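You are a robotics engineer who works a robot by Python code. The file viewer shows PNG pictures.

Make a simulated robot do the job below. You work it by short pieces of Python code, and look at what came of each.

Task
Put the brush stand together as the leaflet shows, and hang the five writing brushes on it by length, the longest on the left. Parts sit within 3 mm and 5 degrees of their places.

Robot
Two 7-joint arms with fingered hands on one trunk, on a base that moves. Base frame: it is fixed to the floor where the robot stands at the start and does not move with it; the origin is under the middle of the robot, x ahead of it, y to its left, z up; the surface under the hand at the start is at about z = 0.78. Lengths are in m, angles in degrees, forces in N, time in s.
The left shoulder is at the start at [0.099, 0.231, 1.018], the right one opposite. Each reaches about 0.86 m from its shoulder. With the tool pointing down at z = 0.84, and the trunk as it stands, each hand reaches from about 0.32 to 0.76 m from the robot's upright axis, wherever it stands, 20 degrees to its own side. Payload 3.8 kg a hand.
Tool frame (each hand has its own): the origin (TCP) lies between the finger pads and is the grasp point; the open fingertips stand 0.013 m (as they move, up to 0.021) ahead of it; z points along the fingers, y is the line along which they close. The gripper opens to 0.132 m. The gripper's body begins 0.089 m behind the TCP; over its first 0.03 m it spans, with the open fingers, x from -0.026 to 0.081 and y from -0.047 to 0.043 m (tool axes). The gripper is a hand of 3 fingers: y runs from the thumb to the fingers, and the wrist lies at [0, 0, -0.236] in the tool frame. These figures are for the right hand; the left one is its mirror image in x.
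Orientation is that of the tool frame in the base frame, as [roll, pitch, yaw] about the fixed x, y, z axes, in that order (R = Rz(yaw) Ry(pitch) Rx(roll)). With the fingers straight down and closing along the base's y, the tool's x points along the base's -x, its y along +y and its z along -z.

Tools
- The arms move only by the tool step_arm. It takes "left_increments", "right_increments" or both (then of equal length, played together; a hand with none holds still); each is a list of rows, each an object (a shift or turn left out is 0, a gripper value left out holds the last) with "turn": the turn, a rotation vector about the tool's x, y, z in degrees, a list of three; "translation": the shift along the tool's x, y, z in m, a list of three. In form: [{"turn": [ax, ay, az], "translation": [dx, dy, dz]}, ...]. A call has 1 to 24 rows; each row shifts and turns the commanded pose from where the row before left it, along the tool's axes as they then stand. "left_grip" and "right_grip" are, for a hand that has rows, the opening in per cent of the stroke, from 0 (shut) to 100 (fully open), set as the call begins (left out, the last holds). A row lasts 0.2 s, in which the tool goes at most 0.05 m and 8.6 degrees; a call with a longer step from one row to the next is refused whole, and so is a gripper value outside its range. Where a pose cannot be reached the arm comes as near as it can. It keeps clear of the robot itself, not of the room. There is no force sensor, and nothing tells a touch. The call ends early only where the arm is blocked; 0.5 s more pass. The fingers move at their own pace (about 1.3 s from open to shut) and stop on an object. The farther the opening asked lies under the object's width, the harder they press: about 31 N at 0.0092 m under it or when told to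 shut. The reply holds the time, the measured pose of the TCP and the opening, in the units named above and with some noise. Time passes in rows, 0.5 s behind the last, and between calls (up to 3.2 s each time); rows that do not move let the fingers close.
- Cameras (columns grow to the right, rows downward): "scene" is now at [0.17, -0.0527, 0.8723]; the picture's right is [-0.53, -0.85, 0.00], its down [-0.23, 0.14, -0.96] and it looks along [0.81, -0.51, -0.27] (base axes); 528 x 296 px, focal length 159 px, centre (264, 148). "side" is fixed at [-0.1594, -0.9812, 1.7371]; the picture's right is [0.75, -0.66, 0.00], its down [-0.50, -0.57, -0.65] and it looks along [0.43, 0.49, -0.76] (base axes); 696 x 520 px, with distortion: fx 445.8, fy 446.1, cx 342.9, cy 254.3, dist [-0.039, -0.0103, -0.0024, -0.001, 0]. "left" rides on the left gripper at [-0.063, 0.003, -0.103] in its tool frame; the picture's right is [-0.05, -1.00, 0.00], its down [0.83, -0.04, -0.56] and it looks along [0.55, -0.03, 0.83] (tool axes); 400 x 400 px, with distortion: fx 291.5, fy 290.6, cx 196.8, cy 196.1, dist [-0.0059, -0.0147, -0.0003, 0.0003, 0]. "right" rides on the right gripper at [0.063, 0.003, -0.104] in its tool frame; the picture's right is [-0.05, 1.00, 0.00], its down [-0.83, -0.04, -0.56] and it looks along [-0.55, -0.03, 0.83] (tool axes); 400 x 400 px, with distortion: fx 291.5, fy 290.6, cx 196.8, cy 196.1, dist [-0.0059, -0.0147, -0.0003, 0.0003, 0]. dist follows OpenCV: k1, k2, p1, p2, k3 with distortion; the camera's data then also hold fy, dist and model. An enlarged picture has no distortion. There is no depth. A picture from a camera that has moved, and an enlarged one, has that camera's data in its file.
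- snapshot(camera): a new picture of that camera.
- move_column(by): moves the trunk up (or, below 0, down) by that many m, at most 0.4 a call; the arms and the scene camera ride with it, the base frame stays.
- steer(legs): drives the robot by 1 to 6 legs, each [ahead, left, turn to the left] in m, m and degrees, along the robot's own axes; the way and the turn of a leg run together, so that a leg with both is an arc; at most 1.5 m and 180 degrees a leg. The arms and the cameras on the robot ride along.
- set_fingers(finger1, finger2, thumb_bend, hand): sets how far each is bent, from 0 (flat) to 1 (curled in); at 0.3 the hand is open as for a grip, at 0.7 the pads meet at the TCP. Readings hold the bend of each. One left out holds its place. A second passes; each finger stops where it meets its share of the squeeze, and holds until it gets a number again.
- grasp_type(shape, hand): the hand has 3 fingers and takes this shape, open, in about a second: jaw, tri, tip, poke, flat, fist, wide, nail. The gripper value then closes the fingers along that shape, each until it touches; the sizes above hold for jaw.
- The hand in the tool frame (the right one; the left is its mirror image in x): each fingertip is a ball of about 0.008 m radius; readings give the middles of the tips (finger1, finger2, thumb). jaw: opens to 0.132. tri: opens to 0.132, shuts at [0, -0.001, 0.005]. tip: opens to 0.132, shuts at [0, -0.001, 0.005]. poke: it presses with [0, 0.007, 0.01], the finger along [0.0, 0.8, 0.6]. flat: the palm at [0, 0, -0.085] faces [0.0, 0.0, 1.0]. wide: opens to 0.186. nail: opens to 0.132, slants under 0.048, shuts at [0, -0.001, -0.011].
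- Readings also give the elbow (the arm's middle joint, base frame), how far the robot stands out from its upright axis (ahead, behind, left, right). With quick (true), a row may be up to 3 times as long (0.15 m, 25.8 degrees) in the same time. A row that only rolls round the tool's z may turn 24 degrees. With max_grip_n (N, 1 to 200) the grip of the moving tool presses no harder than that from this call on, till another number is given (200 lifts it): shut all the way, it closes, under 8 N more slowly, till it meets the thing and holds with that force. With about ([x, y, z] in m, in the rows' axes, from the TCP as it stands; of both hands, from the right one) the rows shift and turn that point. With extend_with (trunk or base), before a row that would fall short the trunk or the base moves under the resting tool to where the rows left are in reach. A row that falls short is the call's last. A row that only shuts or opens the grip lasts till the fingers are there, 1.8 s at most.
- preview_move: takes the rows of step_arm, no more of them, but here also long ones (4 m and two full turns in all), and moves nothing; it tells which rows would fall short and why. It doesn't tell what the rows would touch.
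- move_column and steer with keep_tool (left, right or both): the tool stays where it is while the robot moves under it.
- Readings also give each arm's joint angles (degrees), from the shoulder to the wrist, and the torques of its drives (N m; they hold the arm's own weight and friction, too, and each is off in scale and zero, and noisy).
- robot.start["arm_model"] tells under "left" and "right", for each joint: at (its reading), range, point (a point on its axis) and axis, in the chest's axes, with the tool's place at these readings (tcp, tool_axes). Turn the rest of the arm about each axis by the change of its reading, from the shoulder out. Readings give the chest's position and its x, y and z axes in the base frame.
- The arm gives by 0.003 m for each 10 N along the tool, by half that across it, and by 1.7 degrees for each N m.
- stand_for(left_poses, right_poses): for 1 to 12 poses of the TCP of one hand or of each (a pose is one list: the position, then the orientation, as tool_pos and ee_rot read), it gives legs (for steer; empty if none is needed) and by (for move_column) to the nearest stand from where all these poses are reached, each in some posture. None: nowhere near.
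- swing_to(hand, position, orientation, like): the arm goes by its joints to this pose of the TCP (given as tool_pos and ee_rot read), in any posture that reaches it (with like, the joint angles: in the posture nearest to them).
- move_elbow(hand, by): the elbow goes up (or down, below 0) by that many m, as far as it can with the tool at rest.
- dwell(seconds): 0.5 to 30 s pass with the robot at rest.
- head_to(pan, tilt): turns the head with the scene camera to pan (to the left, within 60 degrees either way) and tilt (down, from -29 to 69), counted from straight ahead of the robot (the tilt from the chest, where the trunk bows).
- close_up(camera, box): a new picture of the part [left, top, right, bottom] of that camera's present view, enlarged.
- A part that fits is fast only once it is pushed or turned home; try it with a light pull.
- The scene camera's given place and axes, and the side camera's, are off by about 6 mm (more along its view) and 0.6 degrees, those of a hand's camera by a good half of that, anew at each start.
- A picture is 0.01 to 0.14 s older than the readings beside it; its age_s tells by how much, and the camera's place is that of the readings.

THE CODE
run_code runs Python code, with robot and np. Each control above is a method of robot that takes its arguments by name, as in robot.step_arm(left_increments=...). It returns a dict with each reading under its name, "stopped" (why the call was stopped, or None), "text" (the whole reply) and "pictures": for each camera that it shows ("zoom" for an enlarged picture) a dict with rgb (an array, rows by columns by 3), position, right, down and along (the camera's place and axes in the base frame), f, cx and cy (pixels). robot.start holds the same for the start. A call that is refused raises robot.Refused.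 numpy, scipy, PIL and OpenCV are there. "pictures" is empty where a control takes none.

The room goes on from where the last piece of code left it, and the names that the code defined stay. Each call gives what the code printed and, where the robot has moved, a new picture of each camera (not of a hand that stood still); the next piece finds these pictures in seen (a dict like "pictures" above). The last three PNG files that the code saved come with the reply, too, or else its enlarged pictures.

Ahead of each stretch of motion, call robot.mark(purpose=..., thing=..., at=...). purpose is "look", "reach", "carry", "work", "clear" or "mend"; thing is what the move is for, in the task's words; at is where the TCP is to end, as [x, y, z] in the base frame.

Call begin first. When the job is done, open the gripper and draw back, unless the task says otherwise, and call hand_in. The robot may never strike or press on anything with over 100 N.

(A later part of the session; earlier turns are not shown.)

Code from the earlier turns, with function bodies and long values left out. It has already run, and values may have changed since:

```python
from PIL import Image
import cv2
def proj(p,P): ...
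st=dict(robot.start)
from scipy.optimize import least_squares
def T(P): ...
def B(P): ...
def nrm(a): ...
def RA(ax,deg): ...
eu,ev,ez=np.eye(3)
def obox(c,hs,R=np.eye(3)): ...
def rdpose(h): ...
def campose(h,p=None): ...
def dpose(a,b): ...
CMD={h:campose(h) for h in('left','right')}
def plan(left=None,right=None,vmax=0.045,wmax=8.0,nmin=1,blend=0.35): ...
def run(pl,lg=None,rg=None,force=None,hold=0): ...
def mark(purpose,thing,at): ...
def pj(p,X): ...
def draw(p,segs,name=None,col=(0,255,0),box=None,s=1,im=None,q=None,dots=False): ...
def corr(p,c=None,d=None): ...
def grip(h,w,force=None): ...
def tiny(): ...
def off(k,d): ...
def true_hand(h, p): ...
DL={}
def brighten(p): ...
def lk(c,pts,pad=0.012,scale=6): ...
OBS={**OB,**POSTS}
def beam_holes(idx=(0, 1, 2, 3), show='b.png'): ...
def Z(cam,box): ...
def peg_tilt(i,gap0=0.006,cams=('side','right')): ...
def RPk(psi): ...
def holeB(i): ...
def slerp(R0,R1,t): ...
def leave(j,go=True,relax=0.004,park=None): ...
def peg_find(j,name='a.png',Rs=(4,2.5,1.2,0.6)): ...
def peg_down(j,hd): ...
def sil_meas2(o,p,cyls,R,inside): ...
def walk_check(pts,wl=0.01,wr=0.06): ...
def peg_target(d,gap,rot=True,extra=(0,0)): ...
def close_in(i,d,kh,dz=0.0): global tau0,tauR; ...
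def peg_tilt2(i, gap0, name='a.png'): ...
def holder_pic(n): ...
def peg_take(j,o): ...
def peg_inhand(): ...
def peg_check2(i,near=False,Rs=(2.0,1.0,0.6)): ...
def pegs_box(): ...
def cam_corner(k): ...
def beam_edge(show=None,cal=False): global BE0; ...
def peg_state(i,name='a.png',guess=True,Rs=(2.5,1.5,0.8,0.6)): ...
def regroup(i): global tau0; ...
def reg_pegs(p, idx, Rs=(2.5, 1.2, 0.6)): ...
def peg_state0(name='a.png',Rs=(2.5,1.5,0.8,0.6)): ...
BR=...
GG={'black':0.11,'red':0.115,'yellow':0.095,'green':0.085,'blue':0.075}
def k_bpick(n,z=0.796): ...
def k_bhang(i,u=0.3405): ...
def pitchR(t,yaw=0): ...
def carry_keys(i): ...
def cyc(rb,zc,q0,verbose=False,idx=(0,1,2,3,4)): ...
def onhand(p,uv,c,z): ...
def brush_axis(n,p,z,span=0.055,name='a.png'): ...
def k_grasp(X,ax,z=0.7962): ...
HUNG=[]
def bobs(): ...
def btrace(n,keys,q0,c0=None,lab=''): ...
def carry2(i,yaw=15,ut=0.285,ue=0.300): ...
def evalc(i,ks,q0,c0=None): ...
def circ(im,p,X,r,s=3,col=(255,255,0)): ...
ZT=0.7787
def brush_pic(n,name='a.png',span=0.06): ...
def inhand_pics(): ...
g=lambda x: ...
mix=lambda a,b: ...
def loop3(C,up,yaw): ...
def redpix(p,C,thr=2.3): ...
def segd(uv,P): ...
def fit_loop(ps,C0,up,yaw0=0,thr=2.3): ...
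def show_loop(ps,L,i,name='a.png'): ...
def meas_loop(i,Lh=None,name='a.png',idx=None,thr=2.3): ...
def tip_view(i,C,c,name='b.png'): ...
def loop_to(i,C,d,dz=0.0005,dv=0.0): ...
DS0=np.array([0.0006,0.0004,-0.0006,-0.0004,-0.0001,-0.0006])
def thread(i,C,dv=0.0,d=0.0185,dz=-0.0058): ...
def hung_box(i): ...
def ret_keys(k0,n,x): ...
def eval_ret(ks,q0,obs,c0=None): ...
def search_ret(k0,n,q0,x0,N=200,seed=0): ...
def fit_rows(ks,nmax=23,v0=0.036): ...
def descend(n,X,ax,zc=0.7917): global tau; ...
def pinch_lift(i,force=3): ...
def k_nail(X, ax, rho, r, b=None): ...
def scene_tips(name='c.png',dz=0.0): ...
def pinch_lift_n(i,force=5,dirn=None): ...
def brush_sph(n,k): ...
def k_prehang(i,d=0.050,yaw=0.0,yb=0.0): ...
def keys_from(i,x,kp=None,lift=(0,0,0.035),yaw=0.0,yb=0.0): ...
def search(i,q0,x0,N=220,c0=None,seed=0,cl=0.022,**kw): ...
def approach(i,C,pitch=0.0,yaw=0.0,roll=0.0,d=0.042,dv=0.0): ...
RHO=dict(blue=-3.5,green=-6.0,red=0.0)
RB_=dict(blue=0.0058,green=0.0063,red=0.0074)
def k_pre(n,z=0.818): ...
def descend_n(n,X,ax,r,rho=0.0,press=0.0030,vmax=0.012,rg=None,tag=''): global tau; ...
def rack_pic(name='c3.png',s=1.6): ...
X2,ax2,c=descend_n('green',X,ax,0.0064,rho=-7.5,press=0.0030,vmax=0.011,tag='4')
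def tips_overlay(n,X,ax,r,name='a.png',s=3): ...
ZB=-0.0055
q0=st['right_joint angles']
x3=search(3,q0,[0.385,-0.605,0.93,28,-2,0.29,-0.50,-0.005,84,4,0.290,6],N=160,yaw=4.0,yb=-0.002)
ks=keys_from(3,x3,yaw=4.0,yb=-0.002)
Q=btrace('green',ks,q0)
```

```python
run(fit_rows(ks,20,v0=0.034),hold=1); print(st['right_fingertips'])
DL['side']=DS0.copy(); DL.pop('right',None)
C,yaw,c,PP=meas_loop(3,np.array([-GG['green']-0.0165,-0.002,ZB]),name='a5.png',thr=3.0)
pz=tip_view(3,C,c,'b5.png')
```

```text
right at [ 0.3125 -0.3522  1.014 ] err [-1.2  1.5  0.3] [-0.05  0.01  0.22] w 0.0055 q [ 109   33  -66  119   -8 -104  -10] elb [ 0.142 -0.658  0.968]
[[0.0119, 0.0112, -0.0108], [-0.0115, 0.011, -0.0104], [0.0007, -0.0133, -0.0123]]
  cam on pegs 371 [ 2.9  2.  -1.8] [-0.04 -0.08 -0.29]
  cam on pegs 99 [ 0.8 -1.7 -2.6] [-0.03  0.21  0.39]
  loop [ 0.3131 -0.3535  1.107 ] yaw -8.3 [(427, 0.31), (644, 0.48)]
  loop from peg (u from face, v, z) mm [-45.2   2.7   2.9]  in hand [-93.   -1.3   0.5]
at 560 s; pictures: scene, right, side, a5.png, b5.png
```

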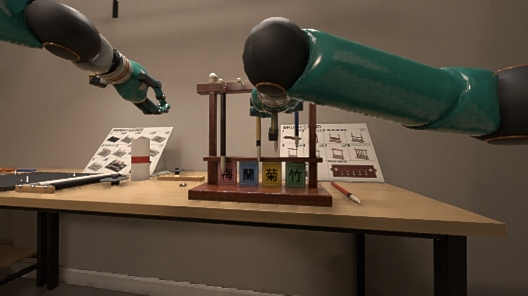

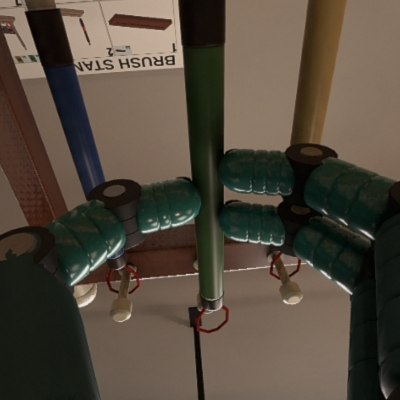

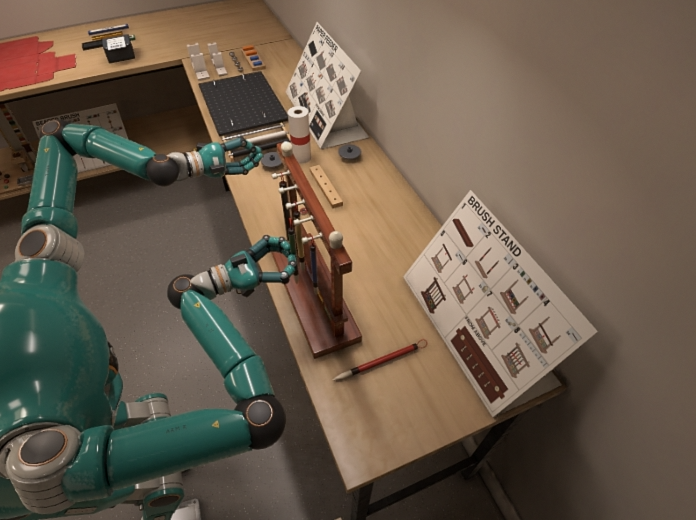

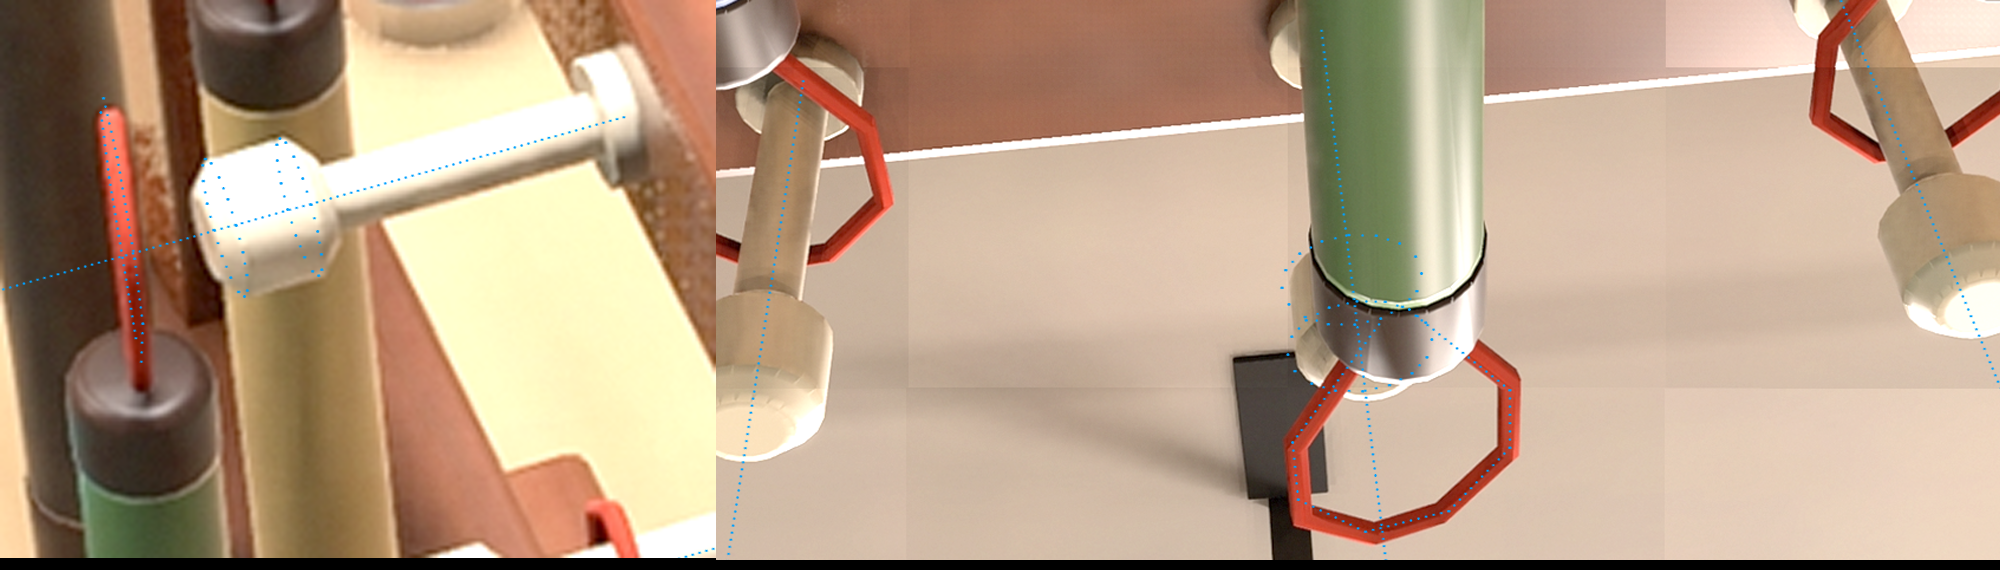

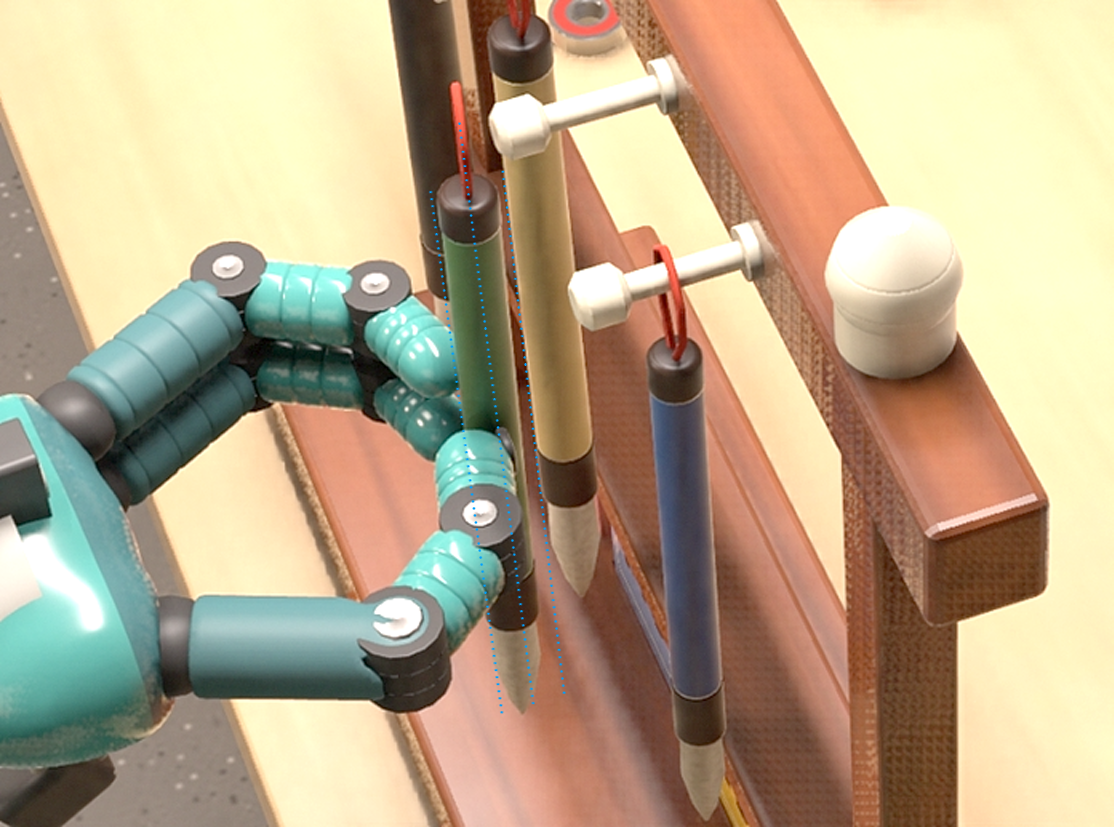

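```python
from scipy.spatial import cKDTree
def redpix(p,C,thr=2.6,sub=600):
    im=p['rgb'].astype(float); m=(im[...,0]+3>thr*(im[...,1]+3))&(im[...,0]>28)
    yy,xx=np.nonzero(m); uv=np.c_[xx,yy].astype(float); c0=np.ravel(pj(p,C)); sc=p['f']/np.linalg.norm(T(corr(p)['position'])-C)/1000
    uv=uv[np.linalg.norm(uv-c0,axis=1)<19*sc]; return uv[::max(1,len(uv)//sub)],sc
def fit_loop(ps,C0,up,yaw0=0,thr=2.8):
    x=np.zeros(4); D=[redpix(p,C0,thr) for p in ps]
    for fs in(3,1,0.6):
        def f(x):
            L=loop3(C0+x[:3]/1000,up,yaw0+x[3]); r=[]
            for p,(uv,sc) in zip(ps,D):
                if len(uv)>10:
                    P=pj(p,L); d=segd(uv,P)/sc; r.append(np.sqrt(np.log1p((d/fs)**2))*fs/np.sqrt(len(uv))*10)
                    if p['cam']=='side':
                        # the outline's upper end lies a cord's radius over the model's
                        r.append([((np.percentile(uv[:,1],0.3)-P[:,1].min())/sc+0.6)*2.5])
            return np.concatenate(r+[x[:3]*0.03,[x[3]*0.01]])
        x=least_squares(f,x).x
    C=C0+x[:3]/1000; L=loop3(C,up,yaw0+x[3]); print('  loop',C.round(4),'yaw %.1f'%(yaw0+x[3]),[(len(uv),round(float(np.median(segd(uv,pj(p,L))/sc)),2)) for p,(uv,sc) in zip(ps,D) if len(uv)])
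    return C,yaw0+x[3],L
C,yaw,L=fit_loop(PP,C,-c[1][:,0],yaw0=-9); print((C-holeB(3))*1000,(C-c[0])@c[1]*1000); show_loop(PP,L,3,'a.png')
for j in(2,4):
    Cj,yj,Lj=fit_loop(PP,holeB(j)+(-0.018,0,-0.006),ez); print(j,(Cj-holeB(j))*1000); show_loop(PP,Lj,j,'h%d.png'%j)
```

```text
loop [ 0.3159 -0.3529  1.1148] yaw 7.8 [(598, 1.98), (608, 1.27)]
[-42.3564   3.2028  10.5975] [-100.7687   -1.031     3.3897]
  loop [ 0.3396 -0.3023  1.0976] yaw 2.1 [(865, 0.9), (612, 0.47)]
2 [-18.3338   1.8192  -6.3485]
  loop [ 0.3403 -0.4074  1.0977] yaw -3.8 [(558, 0.4), (630, 0.52)]
4 [-18.2987   0.7186  -6.58  ]
at 560 s; pictures: a.png, h2.png, h4.png
```

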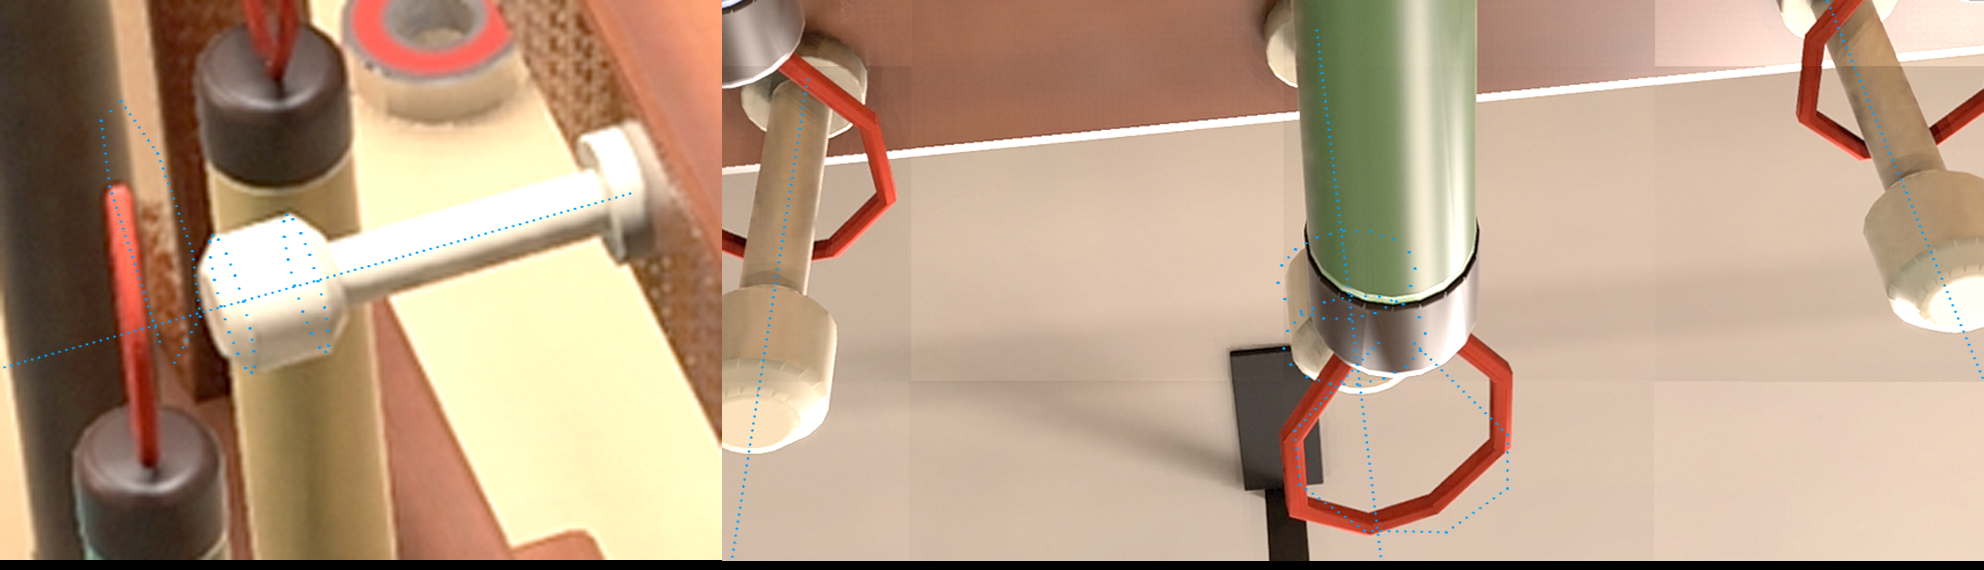

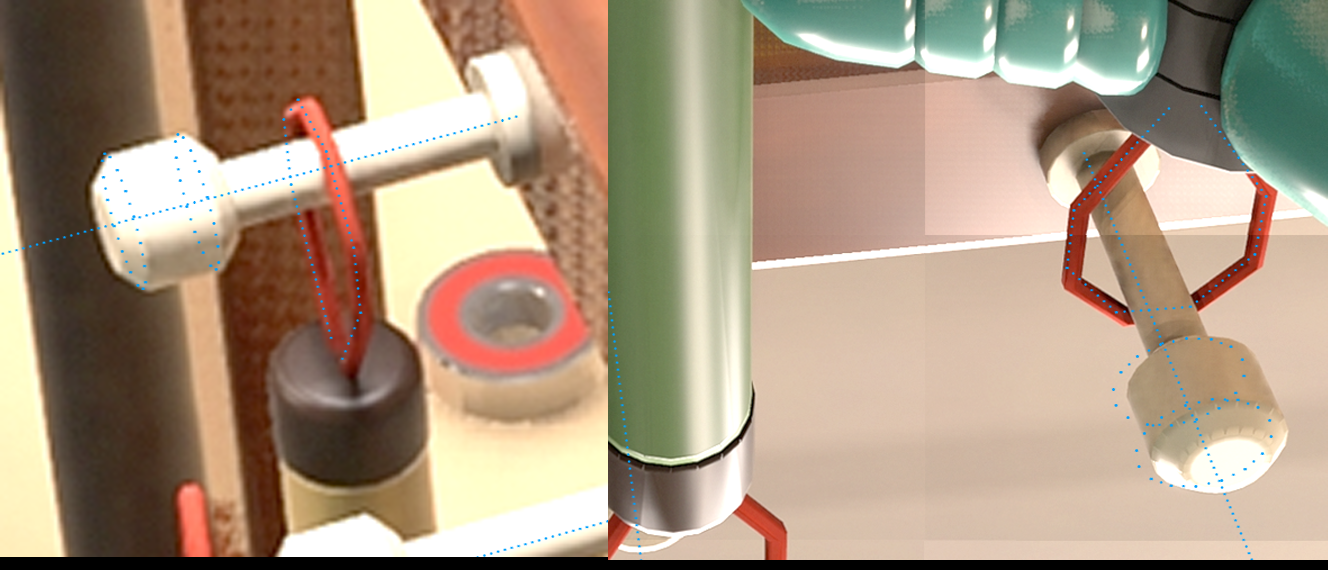

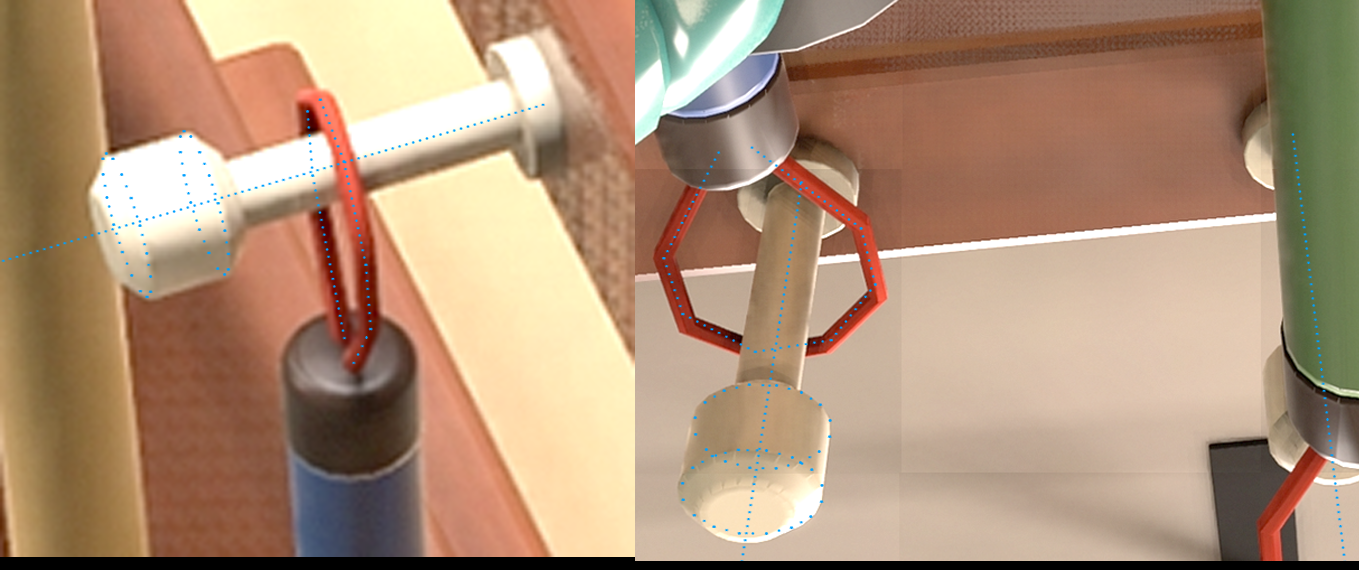

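```python
from scipy.ndimage import label as cclabel
def redpix(p,C,thr=2.8,sub=600):
    im=p['rgb'].astype(float); R_,G_,B_=im[...,0],im[...,1],im[...,2]; m=(R_+3>thr*(G_+3))&(R_>40)&(G_<1.55*B_+6)
    c0=np.ravel(pj(p,C)); sc=p['f']/np.linalg.norm(T(corr(p)['position'])-C)/1000
    yy,xx=np.mgrid[:m.shape[0],:m.shape[1]]; m&=np.hypot(xx-c0[0],yy-c0[1])<19*sc
    lb,k=cclabel(m); sz=np.bincount(lb.ravel()); sz[0]=0; m=np.isin(lb,np.nonzero(sz>0.15*sz.max())[0])
    yy,xx=np.nonzero(m); uv=np.c_[xx,yy].astype(float); return uv[::max(1,len(uv)//sub)],sc
def reg2(p,idx):
    for _ in range(3): reg_pegs(p,idx,Rs=(2.5,1.5,0.8))
reg2(PP[1],[2,4])
C,yaw,L=fit_loop(PP,holeB(3)+(-0.0455,0.0025,0.0015),-c[1][:,0],yaw0=-9); print((C-holeB(3))*1000,(C-c[0])@c[1]*1000); show_loop(PP,L,3,'a.png')
```

```text
cam on pegs 145 [ 2.4 -2.7 -0.3] [0.02 0.29 0.36]
  cam on pegs 147 [ 2.4 -3.  -0.2] [0.07 0.36 0.33]
  cam on pegs 145 [ 2.2 -3.3 -0.1] [0.14 0.45 0.29]
  loop [ 0.3127 -0.3545  1.1057] yaw -8.2 [(463, 0.32), (615, 0.49)]
[-45.5565   1.6453   1.5073] [-91.6768  -2.3411   0.0853]
at 560 s; pictures: none, as the robot has not moved
```

View /tmp/a.png

```text
The path /tmp/a.png does not exist. Please provide a valid path.
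```

```python
show_loop(PP,L,3,'a9.png')
def knuckles(psi,bf,bt,dz,dy=0,back=0):
    # room (mm) to the left and right neighbours; dz: brush axis ahead of the tip centres
    out=[]; s,c_=np.sin(np.radians(psi)),np.cos(np.radians(psi))
    for y,b,r,yn in((bf+21.6,6.8+dz,7.7+6.9,52),(-(bt+25),2.0+dz,9.2+5.7,-52)):
        U=-b*c_-y*s-back; V=-b*s+y*c_+dy; out.append(round(np.hypot(U,V-yn)-r,1))
    return out
for psi in(4,7,9,12):
    print(psi,'held',knuckles(psi,12.2,12.2,8),'open',knuckles(psi,15.5,14,8),'open, lower end 2 mm back, 1 left',knuckles(psi,15.5,14,8,1,2))
```

```text
4 held [np.float64(11.2), np.float64(1.1)] open [np.float64(9.0), np.float64(-0.5)] open, lower end 2 mm back, 1 left [np.float64(9.9), np.float64(1.4)]
7 held [np.float64(13.0), np.float64(-0.0)] open [np.float64(11.0), np.float64(-1.8)] open, lower end 2 mm back, 1 left [np.float64(12.0), np.float64(0.0)]
9 held [np.float64(14.3), np.float64(-0.6)] open [np.float64(12.4), np.float64(-2.4)] open, lower end 2 mm back, 1 left [np.float64(13.3), np.float64(-0.8)]
12 held [np.float64(16.2), np.float64(-1.2)] open [np.float64(14.5), np.float64(-3.0)] open, lower end 2 mm back, 1 left [np.float64(15.4), np.float64(-1.6)]
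at 560 s; pictures: none, as the robot has not moved
```

```python
def shrink(name,w=1500):
    im=Image.open(name); 
    if im.width>w: im=im.resize((w,int(im.height*w/im.width)),Image.LANCZOS)
    im.save(name)
shrink('a9.png')
def plumb_view(C,name='b9.png',idx=()):
    pr=robot.snapshot(camera='right')['pictures']['right']; pr['cam']='right'; pr['d']=DL['right'].copy()
    segs=[(C+ev*e-ez*0.0175,C+ev*e-ez*0.19) for e in(-0.0064,0.0064)]+[(holeB(j)+(-0.018,e,-0.024),holeB(j)+(-0.018,e,-0.18)) for j in idx for e in(-0.006,0.006)]
    im=draw(brighten(pr),segs,s=2.5,dots=True,col=(0,200,255)); Image.fromarray(im).save(name)
plumb_view(C,idx=(2,4))
th=true_hand('right',PP[1]); print(th[0],dpose(th,CMD['right']),(C-th[0])@th[1]*1000)
```

```text
[ 0.3147 -0.3546  1.0137] (array([ 1.1, -0.8,  0. ]), array([-0.07,  0.12,  0.76])) [-91.9802   0.1758  -2.1424]
at 560 s; pictures: a9.png, b9.png
```

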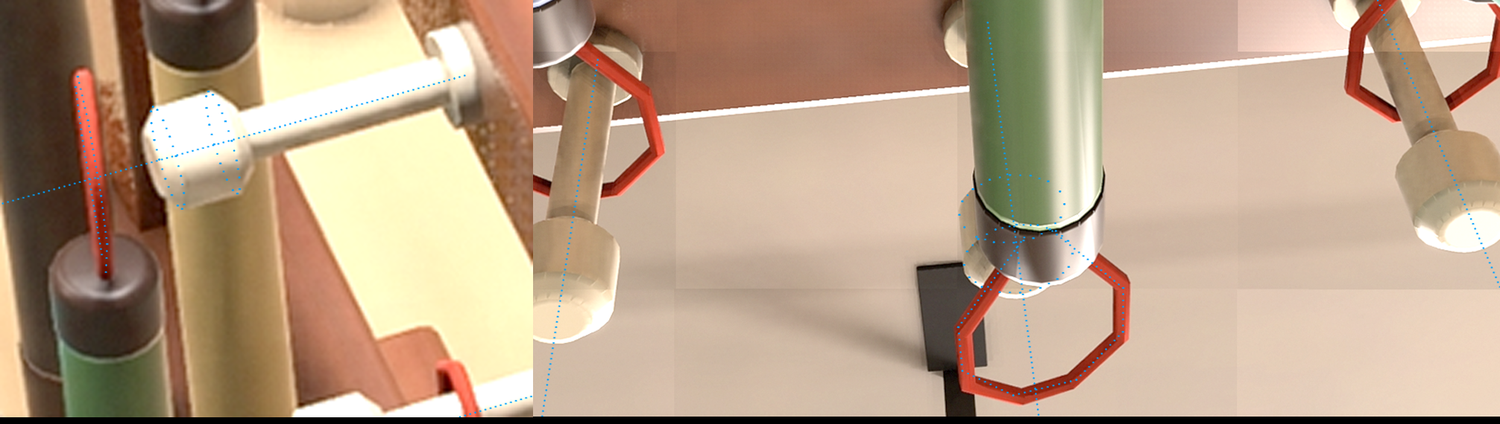

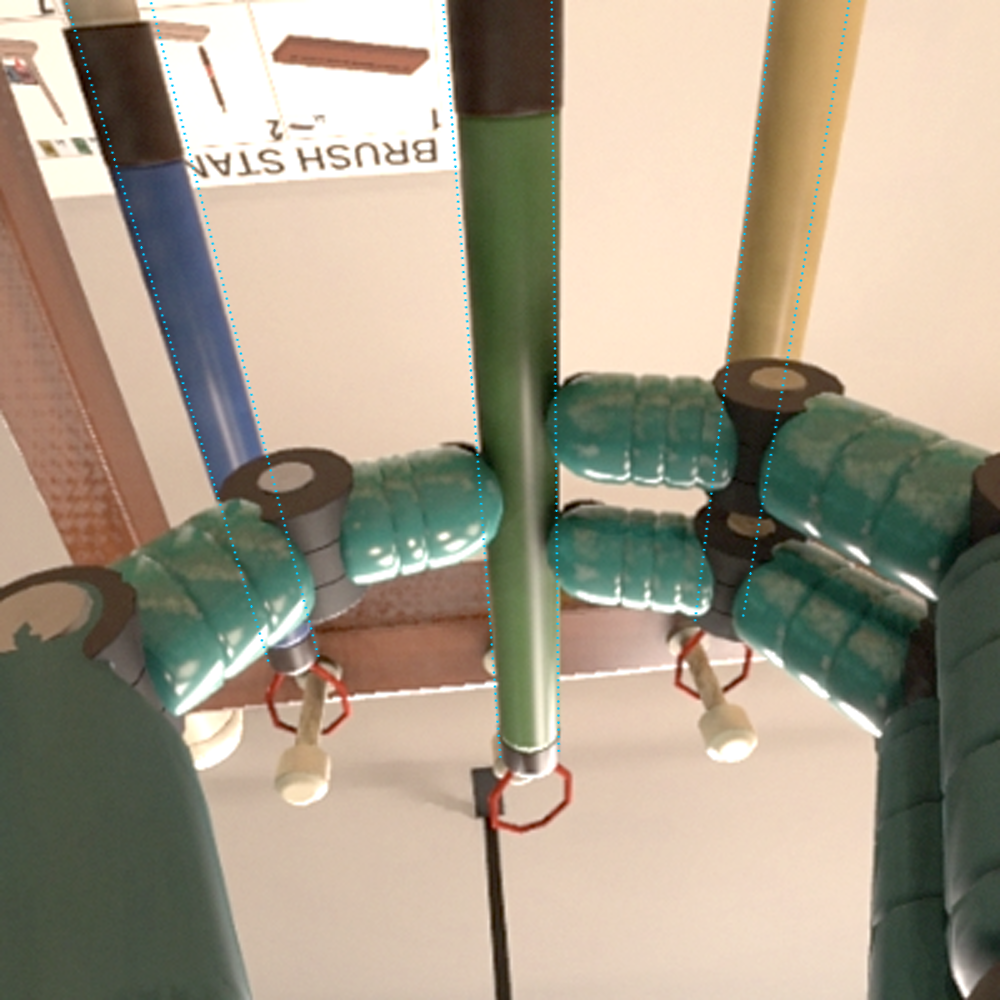

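```python
def onplane_x(uv,x):
    pr=robot.snapshot(camera='right')['pictures']['right']; pr['cam']='right'; cc=campose('right'); q=corr(pr,None,np.zeros(6)); o=T(q['position'])
    from scipy.optimize import fsolve
    s=fsolve(lambda w:np.ravel(proj(q,B(cc[0]+cc[1]@np.array([x,w[0],w[1]]))))-uv,[0.0,-0.01]); return np.round(s*1000,1)
print('thumb knuckle y,z',onplane_x(np.array([113.6,190.4]),0.009),'finger knuckle',onplane_x(np.array([310.8,150.8]),0.020))
Lh=(C-c[0])@c[1]
approach(3,C,yaw=5.0,roll=1.2,pitch=0.0,dv=-0.0002)
def meas_loop(i,Lh,name='a.png',idx=None,thr=2.8,yaw0=0):
    c=campose('right'); L0=c[0]+c[1]@Lh; nb=[j for j in(i-1,i+1) if 0<=j<5]; DL['side']=DS0.copy()
    ps=lk('side',[L0+(0,0,0.02),L0-(0,0,0.04),holeB(i)]+[holeB(j)-(d,0,0) for j in nb for d in(0,0.04)],0.010)
    pr=lk('right',[L0+(0,0.02,0.02),L0+(0,-0.02,0.02),L0-(0,0,0.03),holeB(i)]+[holeB(j)-(d,0,0) for j in nb for d in(0,0.04)],0.010,scale=6)
    reg_pegs(ps,[i]+nb); reg2(pr,idx or nb)
    C,yaw,L=fit_loop([ps,pr],L0,-c[1][:,0],yaw0=yaw0,thr=thr); show_loop([ps,pr],L,i,name); shrink(name)
    print('  loop from peg (u from face, v, z) mm',((C-holeB(i))*1000).round(1),' in hand',((C-c[0])@c[1]*1000).round(1)); return C,yaw,c,(ps,pr)
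C,yaw,c,PP=meas_loop(3,Lh,name='a6.png',yaw0=-4)
```

```text
thumb knuckle y,z [-31.7 -17.9] finger knuckle [ 33.7 -17.1]
right at [ 0.3167 -0.3532  1.014 ] err [-0.2  0.5  1.3] [ 0.11  0.16 -0.08] w 0.0055 q [107  37 -66 121  -7 -98  -8] elb [ 0.141 -0.679  0.969]
  cam on pegs 361 [ 3.   2.  -1.8] [-0.04 -0.08 -0.29]
  cam on pegs 140 [ 1.3 -2.7 -1.1] [0.21 0.49 0.31]
  cam on pegs 140 [ 1.2 -2.8 -0.9] [0.26 0.51 0.31]
  cam on pegs 141 [ 1.  -2.9 -0.8] [0.31 0.52 0.31]
  loop [ 0.3166 -0.3571  1.1046] yaw -6.2 [(605, 0.45), (600, 0.47)]
  loop from peg (u from face, v, z) mm [-41.6  -1.    0.4]  in hand [-90.6  -1.8  -0.7]
at 561 s; pictures: scene, right, side, a6.png
```

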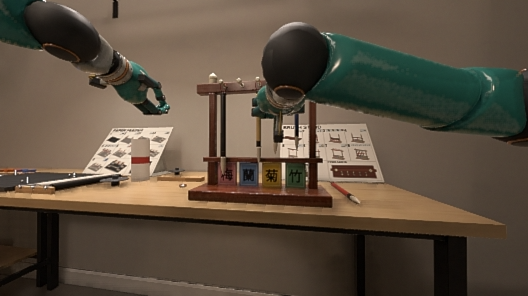

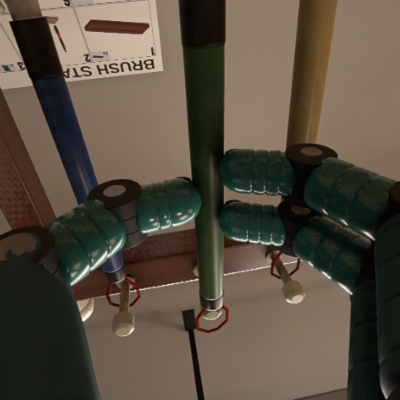

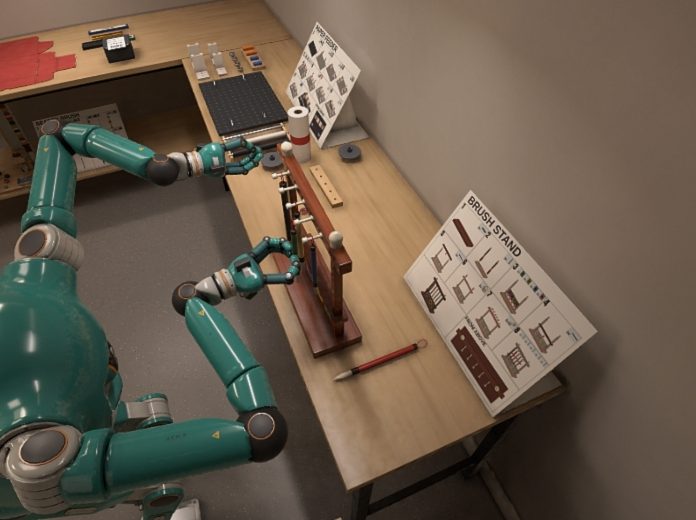

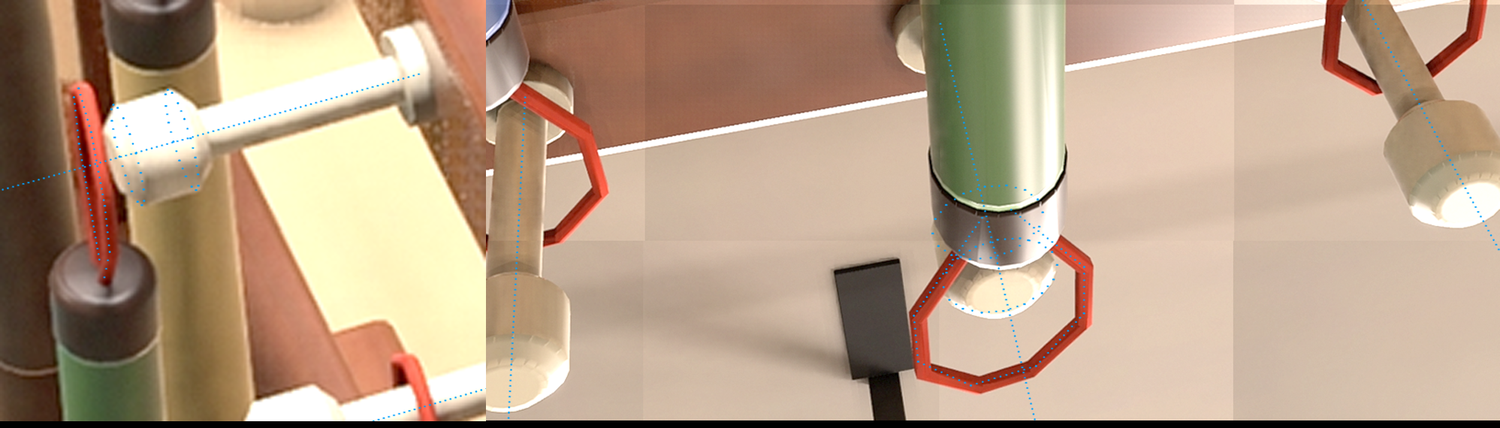

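```python
def thread(i,C,dv=0.0,d=0.0185,dz=-0.0060,yaw=0.0):
    c=campose('right'); arm=C-c[0]; m=loop_to(i,C,d,dv=dv); p,R=CMD['right']; lat=np.array([0,m[1],m[2]]); d0=(holeB(i)-C)[0]
    def K(sh,f): Q=RA(ez,yaw*f); return (p+sh+arm-Q@arm,Q@R)
    ks=[K(lat+eu*max(d0-0.040,0.002),0.0),K(lat+eu*(d0-0.028),0.0),K(lat+eu*(d0-0.022),0.6),K(loop_to(i,C,d,dz,dv),1)]
    run(plan(right=ks,vmax=0.006,wmax=3),hold=1)
Lh=(C-c[0])@c[1]
thread(3,C,dv=0.0,d=0.0187,yaw=4.0)
C,yaw,c,PP=meas_loop(3,Lh,name='a7.png',idx=[2,3,4],yaw0=-2)
pz=tip_view(3,C,c,'b7.png')
```

```text
right at [ 0.3394 -0.3521  1.0094] err [-0.1  0.6  3.1] [ 0.09  0.02 -0.  ] w 0.0055 q [105  40 -65 119  -6 -88  -7] elb [ 0.135 -0.703  0.963]
  cam on pegs 354 [ 2.4  1.7 -1.7] [-0.03 -0.06 -0.27]
  cam on pegs 210 [ 1.4 -2.8 -2.2] [0.38 0.59 0.41]
  cam on pegs 216 [ 1.3 -2.8 -2.1] [0.43 0.59 0.43]
  cam on pegs 215 [ 1.1 -2.9 -2. ] [0.49 0.58 0.42]
  loop [ 0.3398 -0.3558  1.0988] yaw -2.2 [(313, 0.33), (666, 0.45)]
  loop from peg (u from face, v, z) mm [-18.5   0.4  -5.3]  in hand [-89.5  -1.6  -0.3]
at 562 s; pictures: scene, right, side, a7.png, b7.png
```

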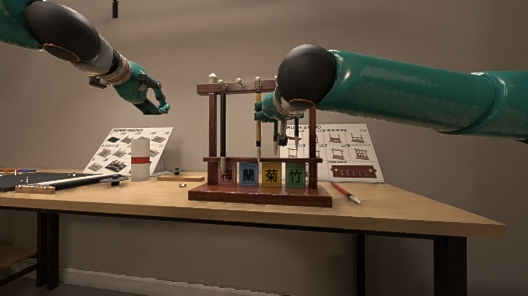

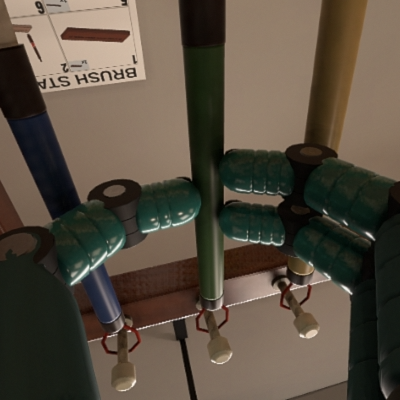

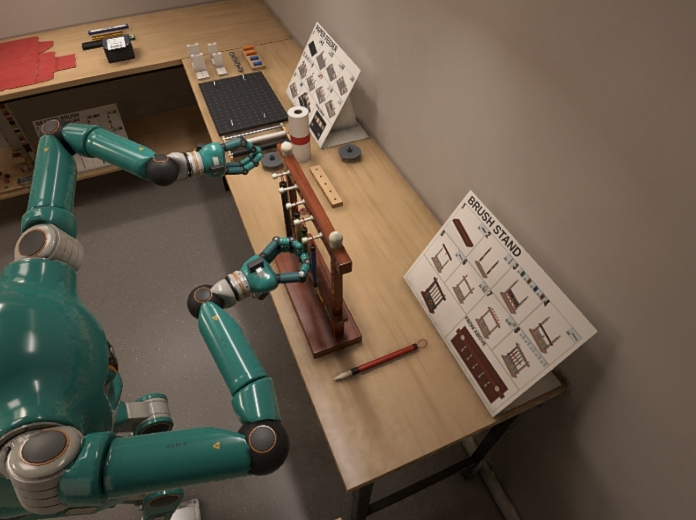

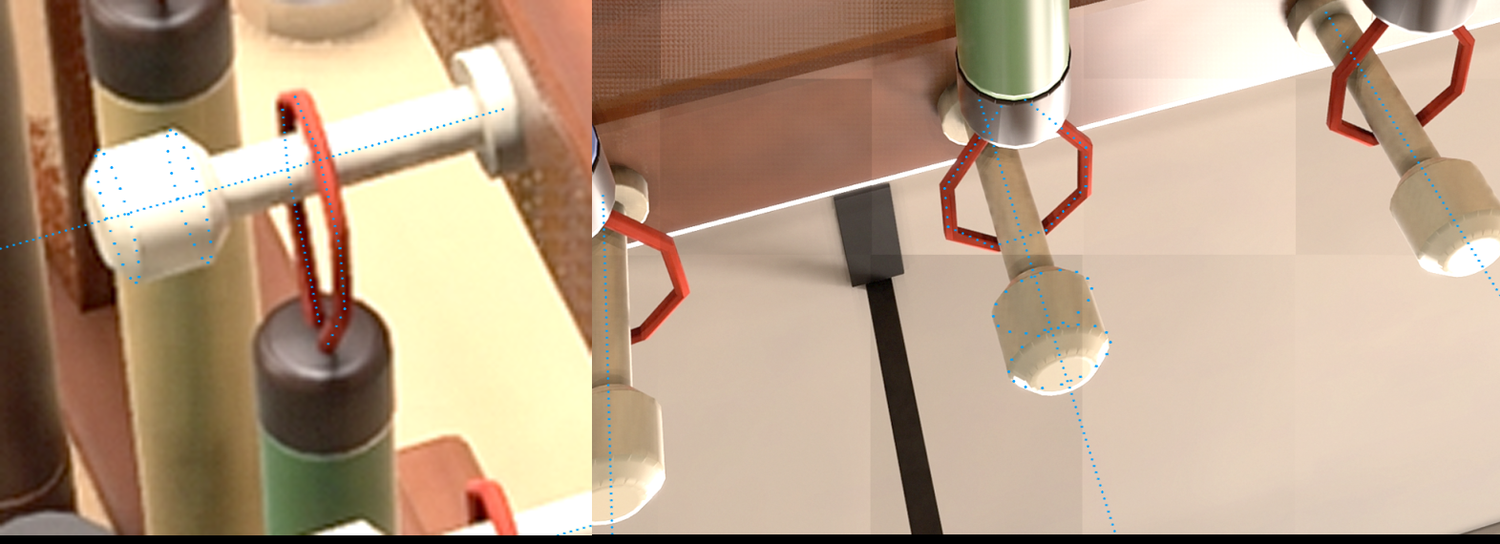

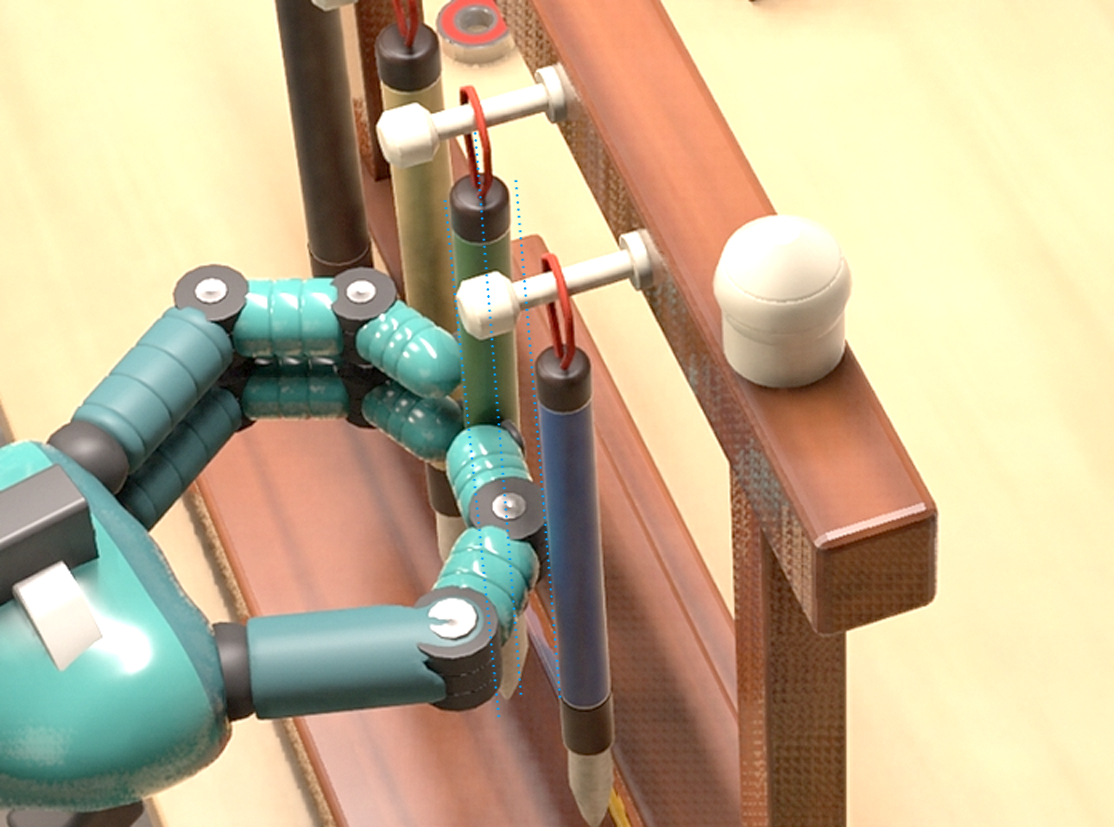

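```python
mark('clear','green brush',campose('right')[0]-eu*0.03)
run(plan(right=[off(CMD['right'],(0,0.0003,-0.0008))]))
grip('right',0.0145); HUNG.append(3); OBS['hung3']=hung_box(3)
C,yaw,c,PP=meas_loop(3,Lh,name='a8.png',idx=[2,3,4],yaw0=-2)
b=BR['red']; C0=np.array([b['top'][0]+0.0175,b['top'][1]-0.003,0.7885])
DL['side']=DS0.copy()
p1=lk('side',[C0+(x,y,0) for x in(-0.03,0.02) for y in(-0.02,0.02)],0.003); p2=lk('scene',[C0+(x,y,z) for x in(-0.03,0.02) for y in(-0.02,0.02) for z in(-0.01,0.01)],0.003)
out=[]
for p in(p1,p2):
    Cr,yr,Lr=fit_loop([p],C0,eu,yaw0=20,thr=2.2); uv=pj(p,Lr); l,t=uv.mean(0)-(70,55); out.append(draw(brighten(p),list(zip(Lr[:-1],Lr[1:])),box=(l,t,l+140,t+110),s=5,dots=True,col=(0,160,255))[:540,:690])
Image.fromarray(np.hstack(out)).save('r.png')
```

```text
right at [ 0.3396 -0.3531  1.0067] err [ 0.1 -0.6  1.2] [ 0.21 -0.01  0.05] w 0.0055 q [105  40 -65 119  -6 -88  -7] elb [ 0.137 -0.701  0.964]
right at [ 0.3395 -0.3528  1.0064] err [ 0.  -0.4  0.9] [0.19 0.02 0.06] w 0.0128 q [105  40 -65 119  -6 -88  -7] elb [ 0.137 -0.701  0.964]
   tips [[0.0126, 0.0149, -0.011], [-0.0124, 0.0157, -0.0098], [-0.0004, -0.0159, -0.0122]]
  cam on pegs 360 [ 2.8  1.9 -1.9] [-0.02 -0.08 -0.28]
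  cam on pegs 227 [ 0.8 -2.1  0. ] [0.52 0.56 0.32]
  cam on pegs 226 [ 0.7 -2.2  0.1] [0.55 0.58 0.32]
  cam on pegs 228 [ 0.6 -2.3  0.1] [0.59 0.6  0.31]
  loop [ 0.3397 -0.3563  1.0979] yaw -3.0 [(328, 0.33), (652, 0.43)]
  loop from peg (u from face, v, z) mm [-18.6  -0.1  -6.2]  in hand [-91.6  -1.2  -0.4]
  loop [ 0.5469 -0.5601  0.8037] yaw 39.8 [(394, 0.3)]
  loop [ 0.5156 -0.5447  0.7919] yaw 25.9 [(179, 0.98)]
at 564 s; pictures: scene, right, side, a8.png, r.png
```

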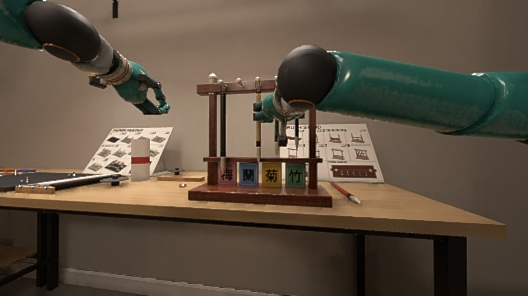

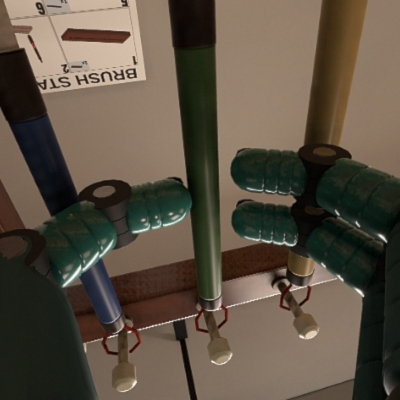

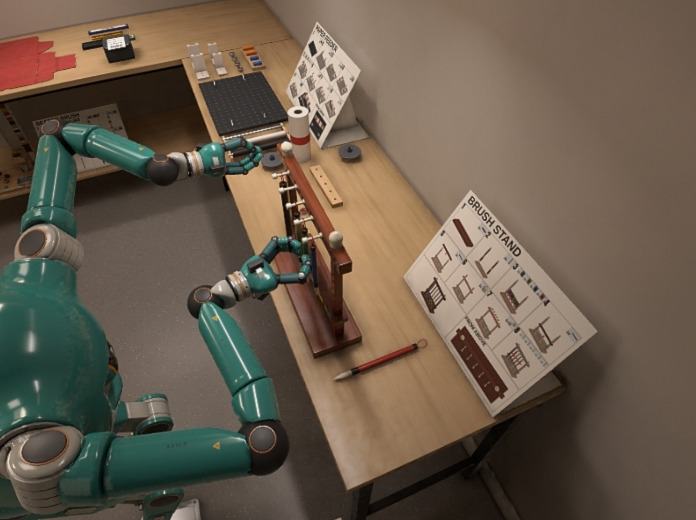

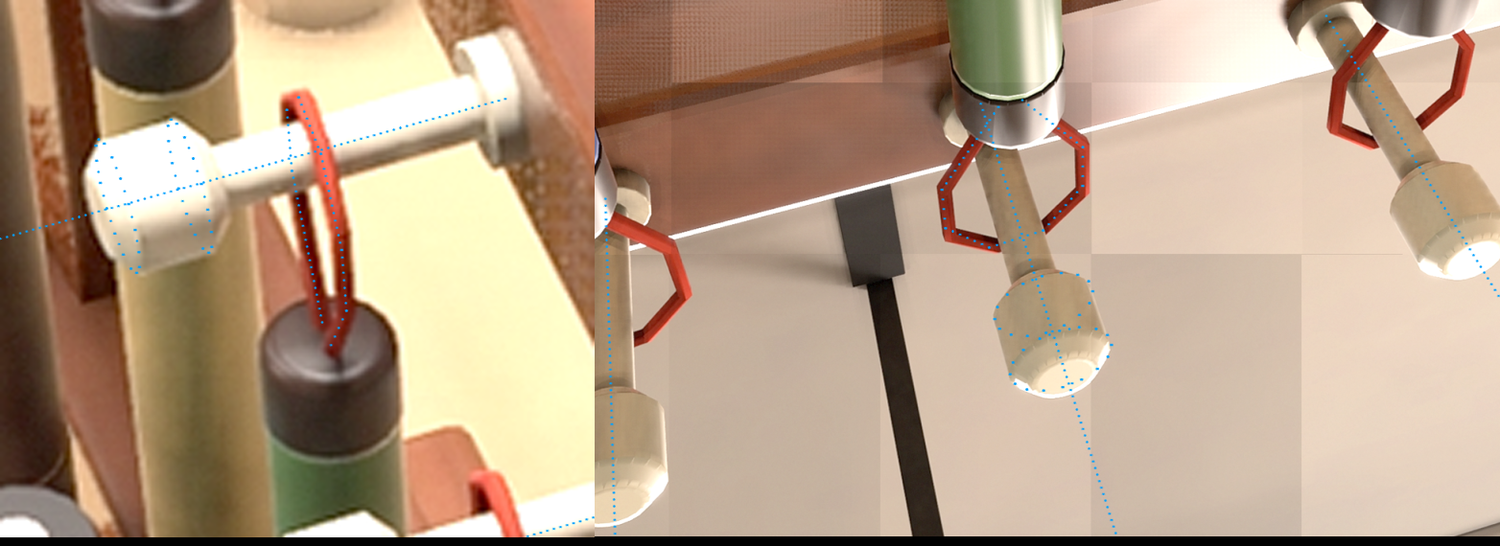

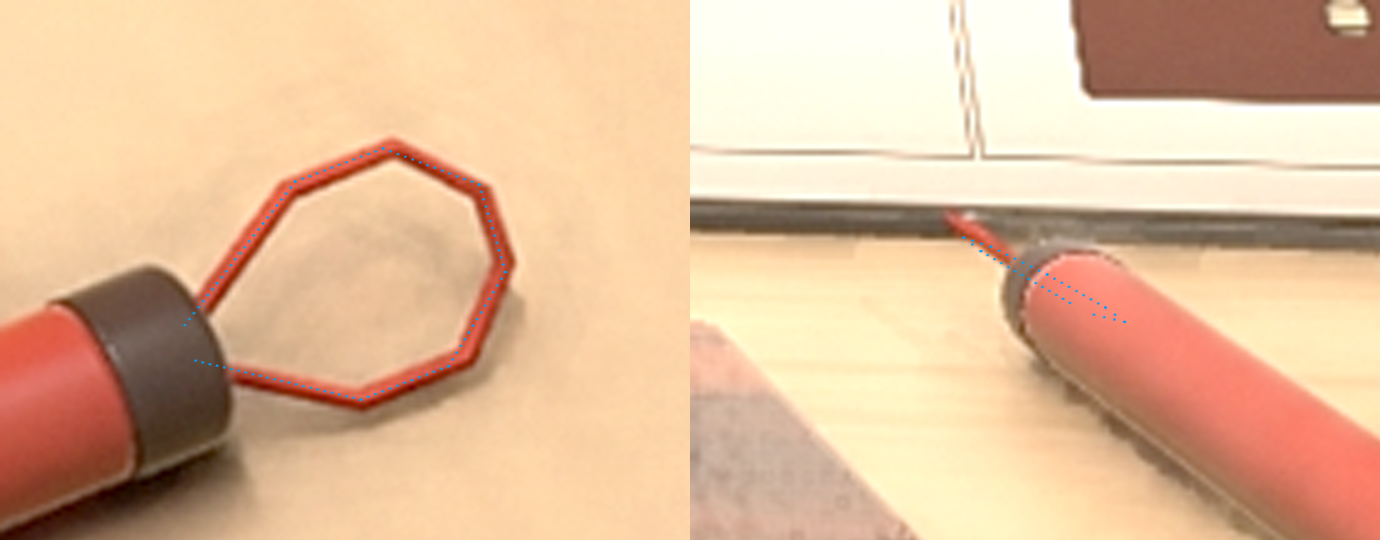

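```python
BR['red']=dict(BR['red']); BR['red']['top']=tuple(np.array(BR['red']['top'])+(0,-0.005)); BR['red']['tip']=tuple(np.array(BR['red']['tip'])+(0,-0.005))
RHO['red']=0.0; RB_['red']=0.0076
ks=ret_keys(CMD['right'],'red',[0.405,-0.61,0.92,28,0,0.285,-0.495,0.985,68,8,0.300,3,-0.015]); ks[0]=off(CMD['right'],(-0.036,-0.005,0))
ks[-1]=off(ks[-1],(0,-0.019,0)); ks[-2]=off(ks[-2],(0,-0.015,0))
cs,mg,jump,nr,Q=eval_ret(ks,st['right_joint angles'],OBS); print(round(mg),round(jump),nr,[(round(c[0]*1000),c[1][:7]) for c in cs],Q[:,3].max().round(),Q[:,5].min().round(),Q[-1].round())
pl=fit_rows(ks,22,v0=0.030); print(len(pl['right']),[np.round((k[0]-CMD['right'][0])*1000,1).tolist() for k in pl['right'][:6]])
tiny()
```

```text
7 19 15 [(3, 'hung3'), (14, 'hung4'), (25, 'hung4'), (39, 'hung4'), (50, 'postR'), (44, 'postR'), (55, 'postR'), (59, 'postR'), (68, 'stand_b'), (66, 'stand_b'), (57, 'stand_b'), (48, 'stand_b'), (48, 'lying'), (23, 'lying'), (8, 'lying')] 137.0 -102.0 [115.  36. -54.  36.  73. -99. -68.]
22 [[-14.4, -2.0, 0.0], [-36.5, -12.7, -1.2], [-40.8, -40.7, -5.3], [-44.6, -69.3, -9.6], [-48.4, -97.8, -13.8], [-48.8, -123.8, -18.8]]
at 564 s; pictures: z.png
```

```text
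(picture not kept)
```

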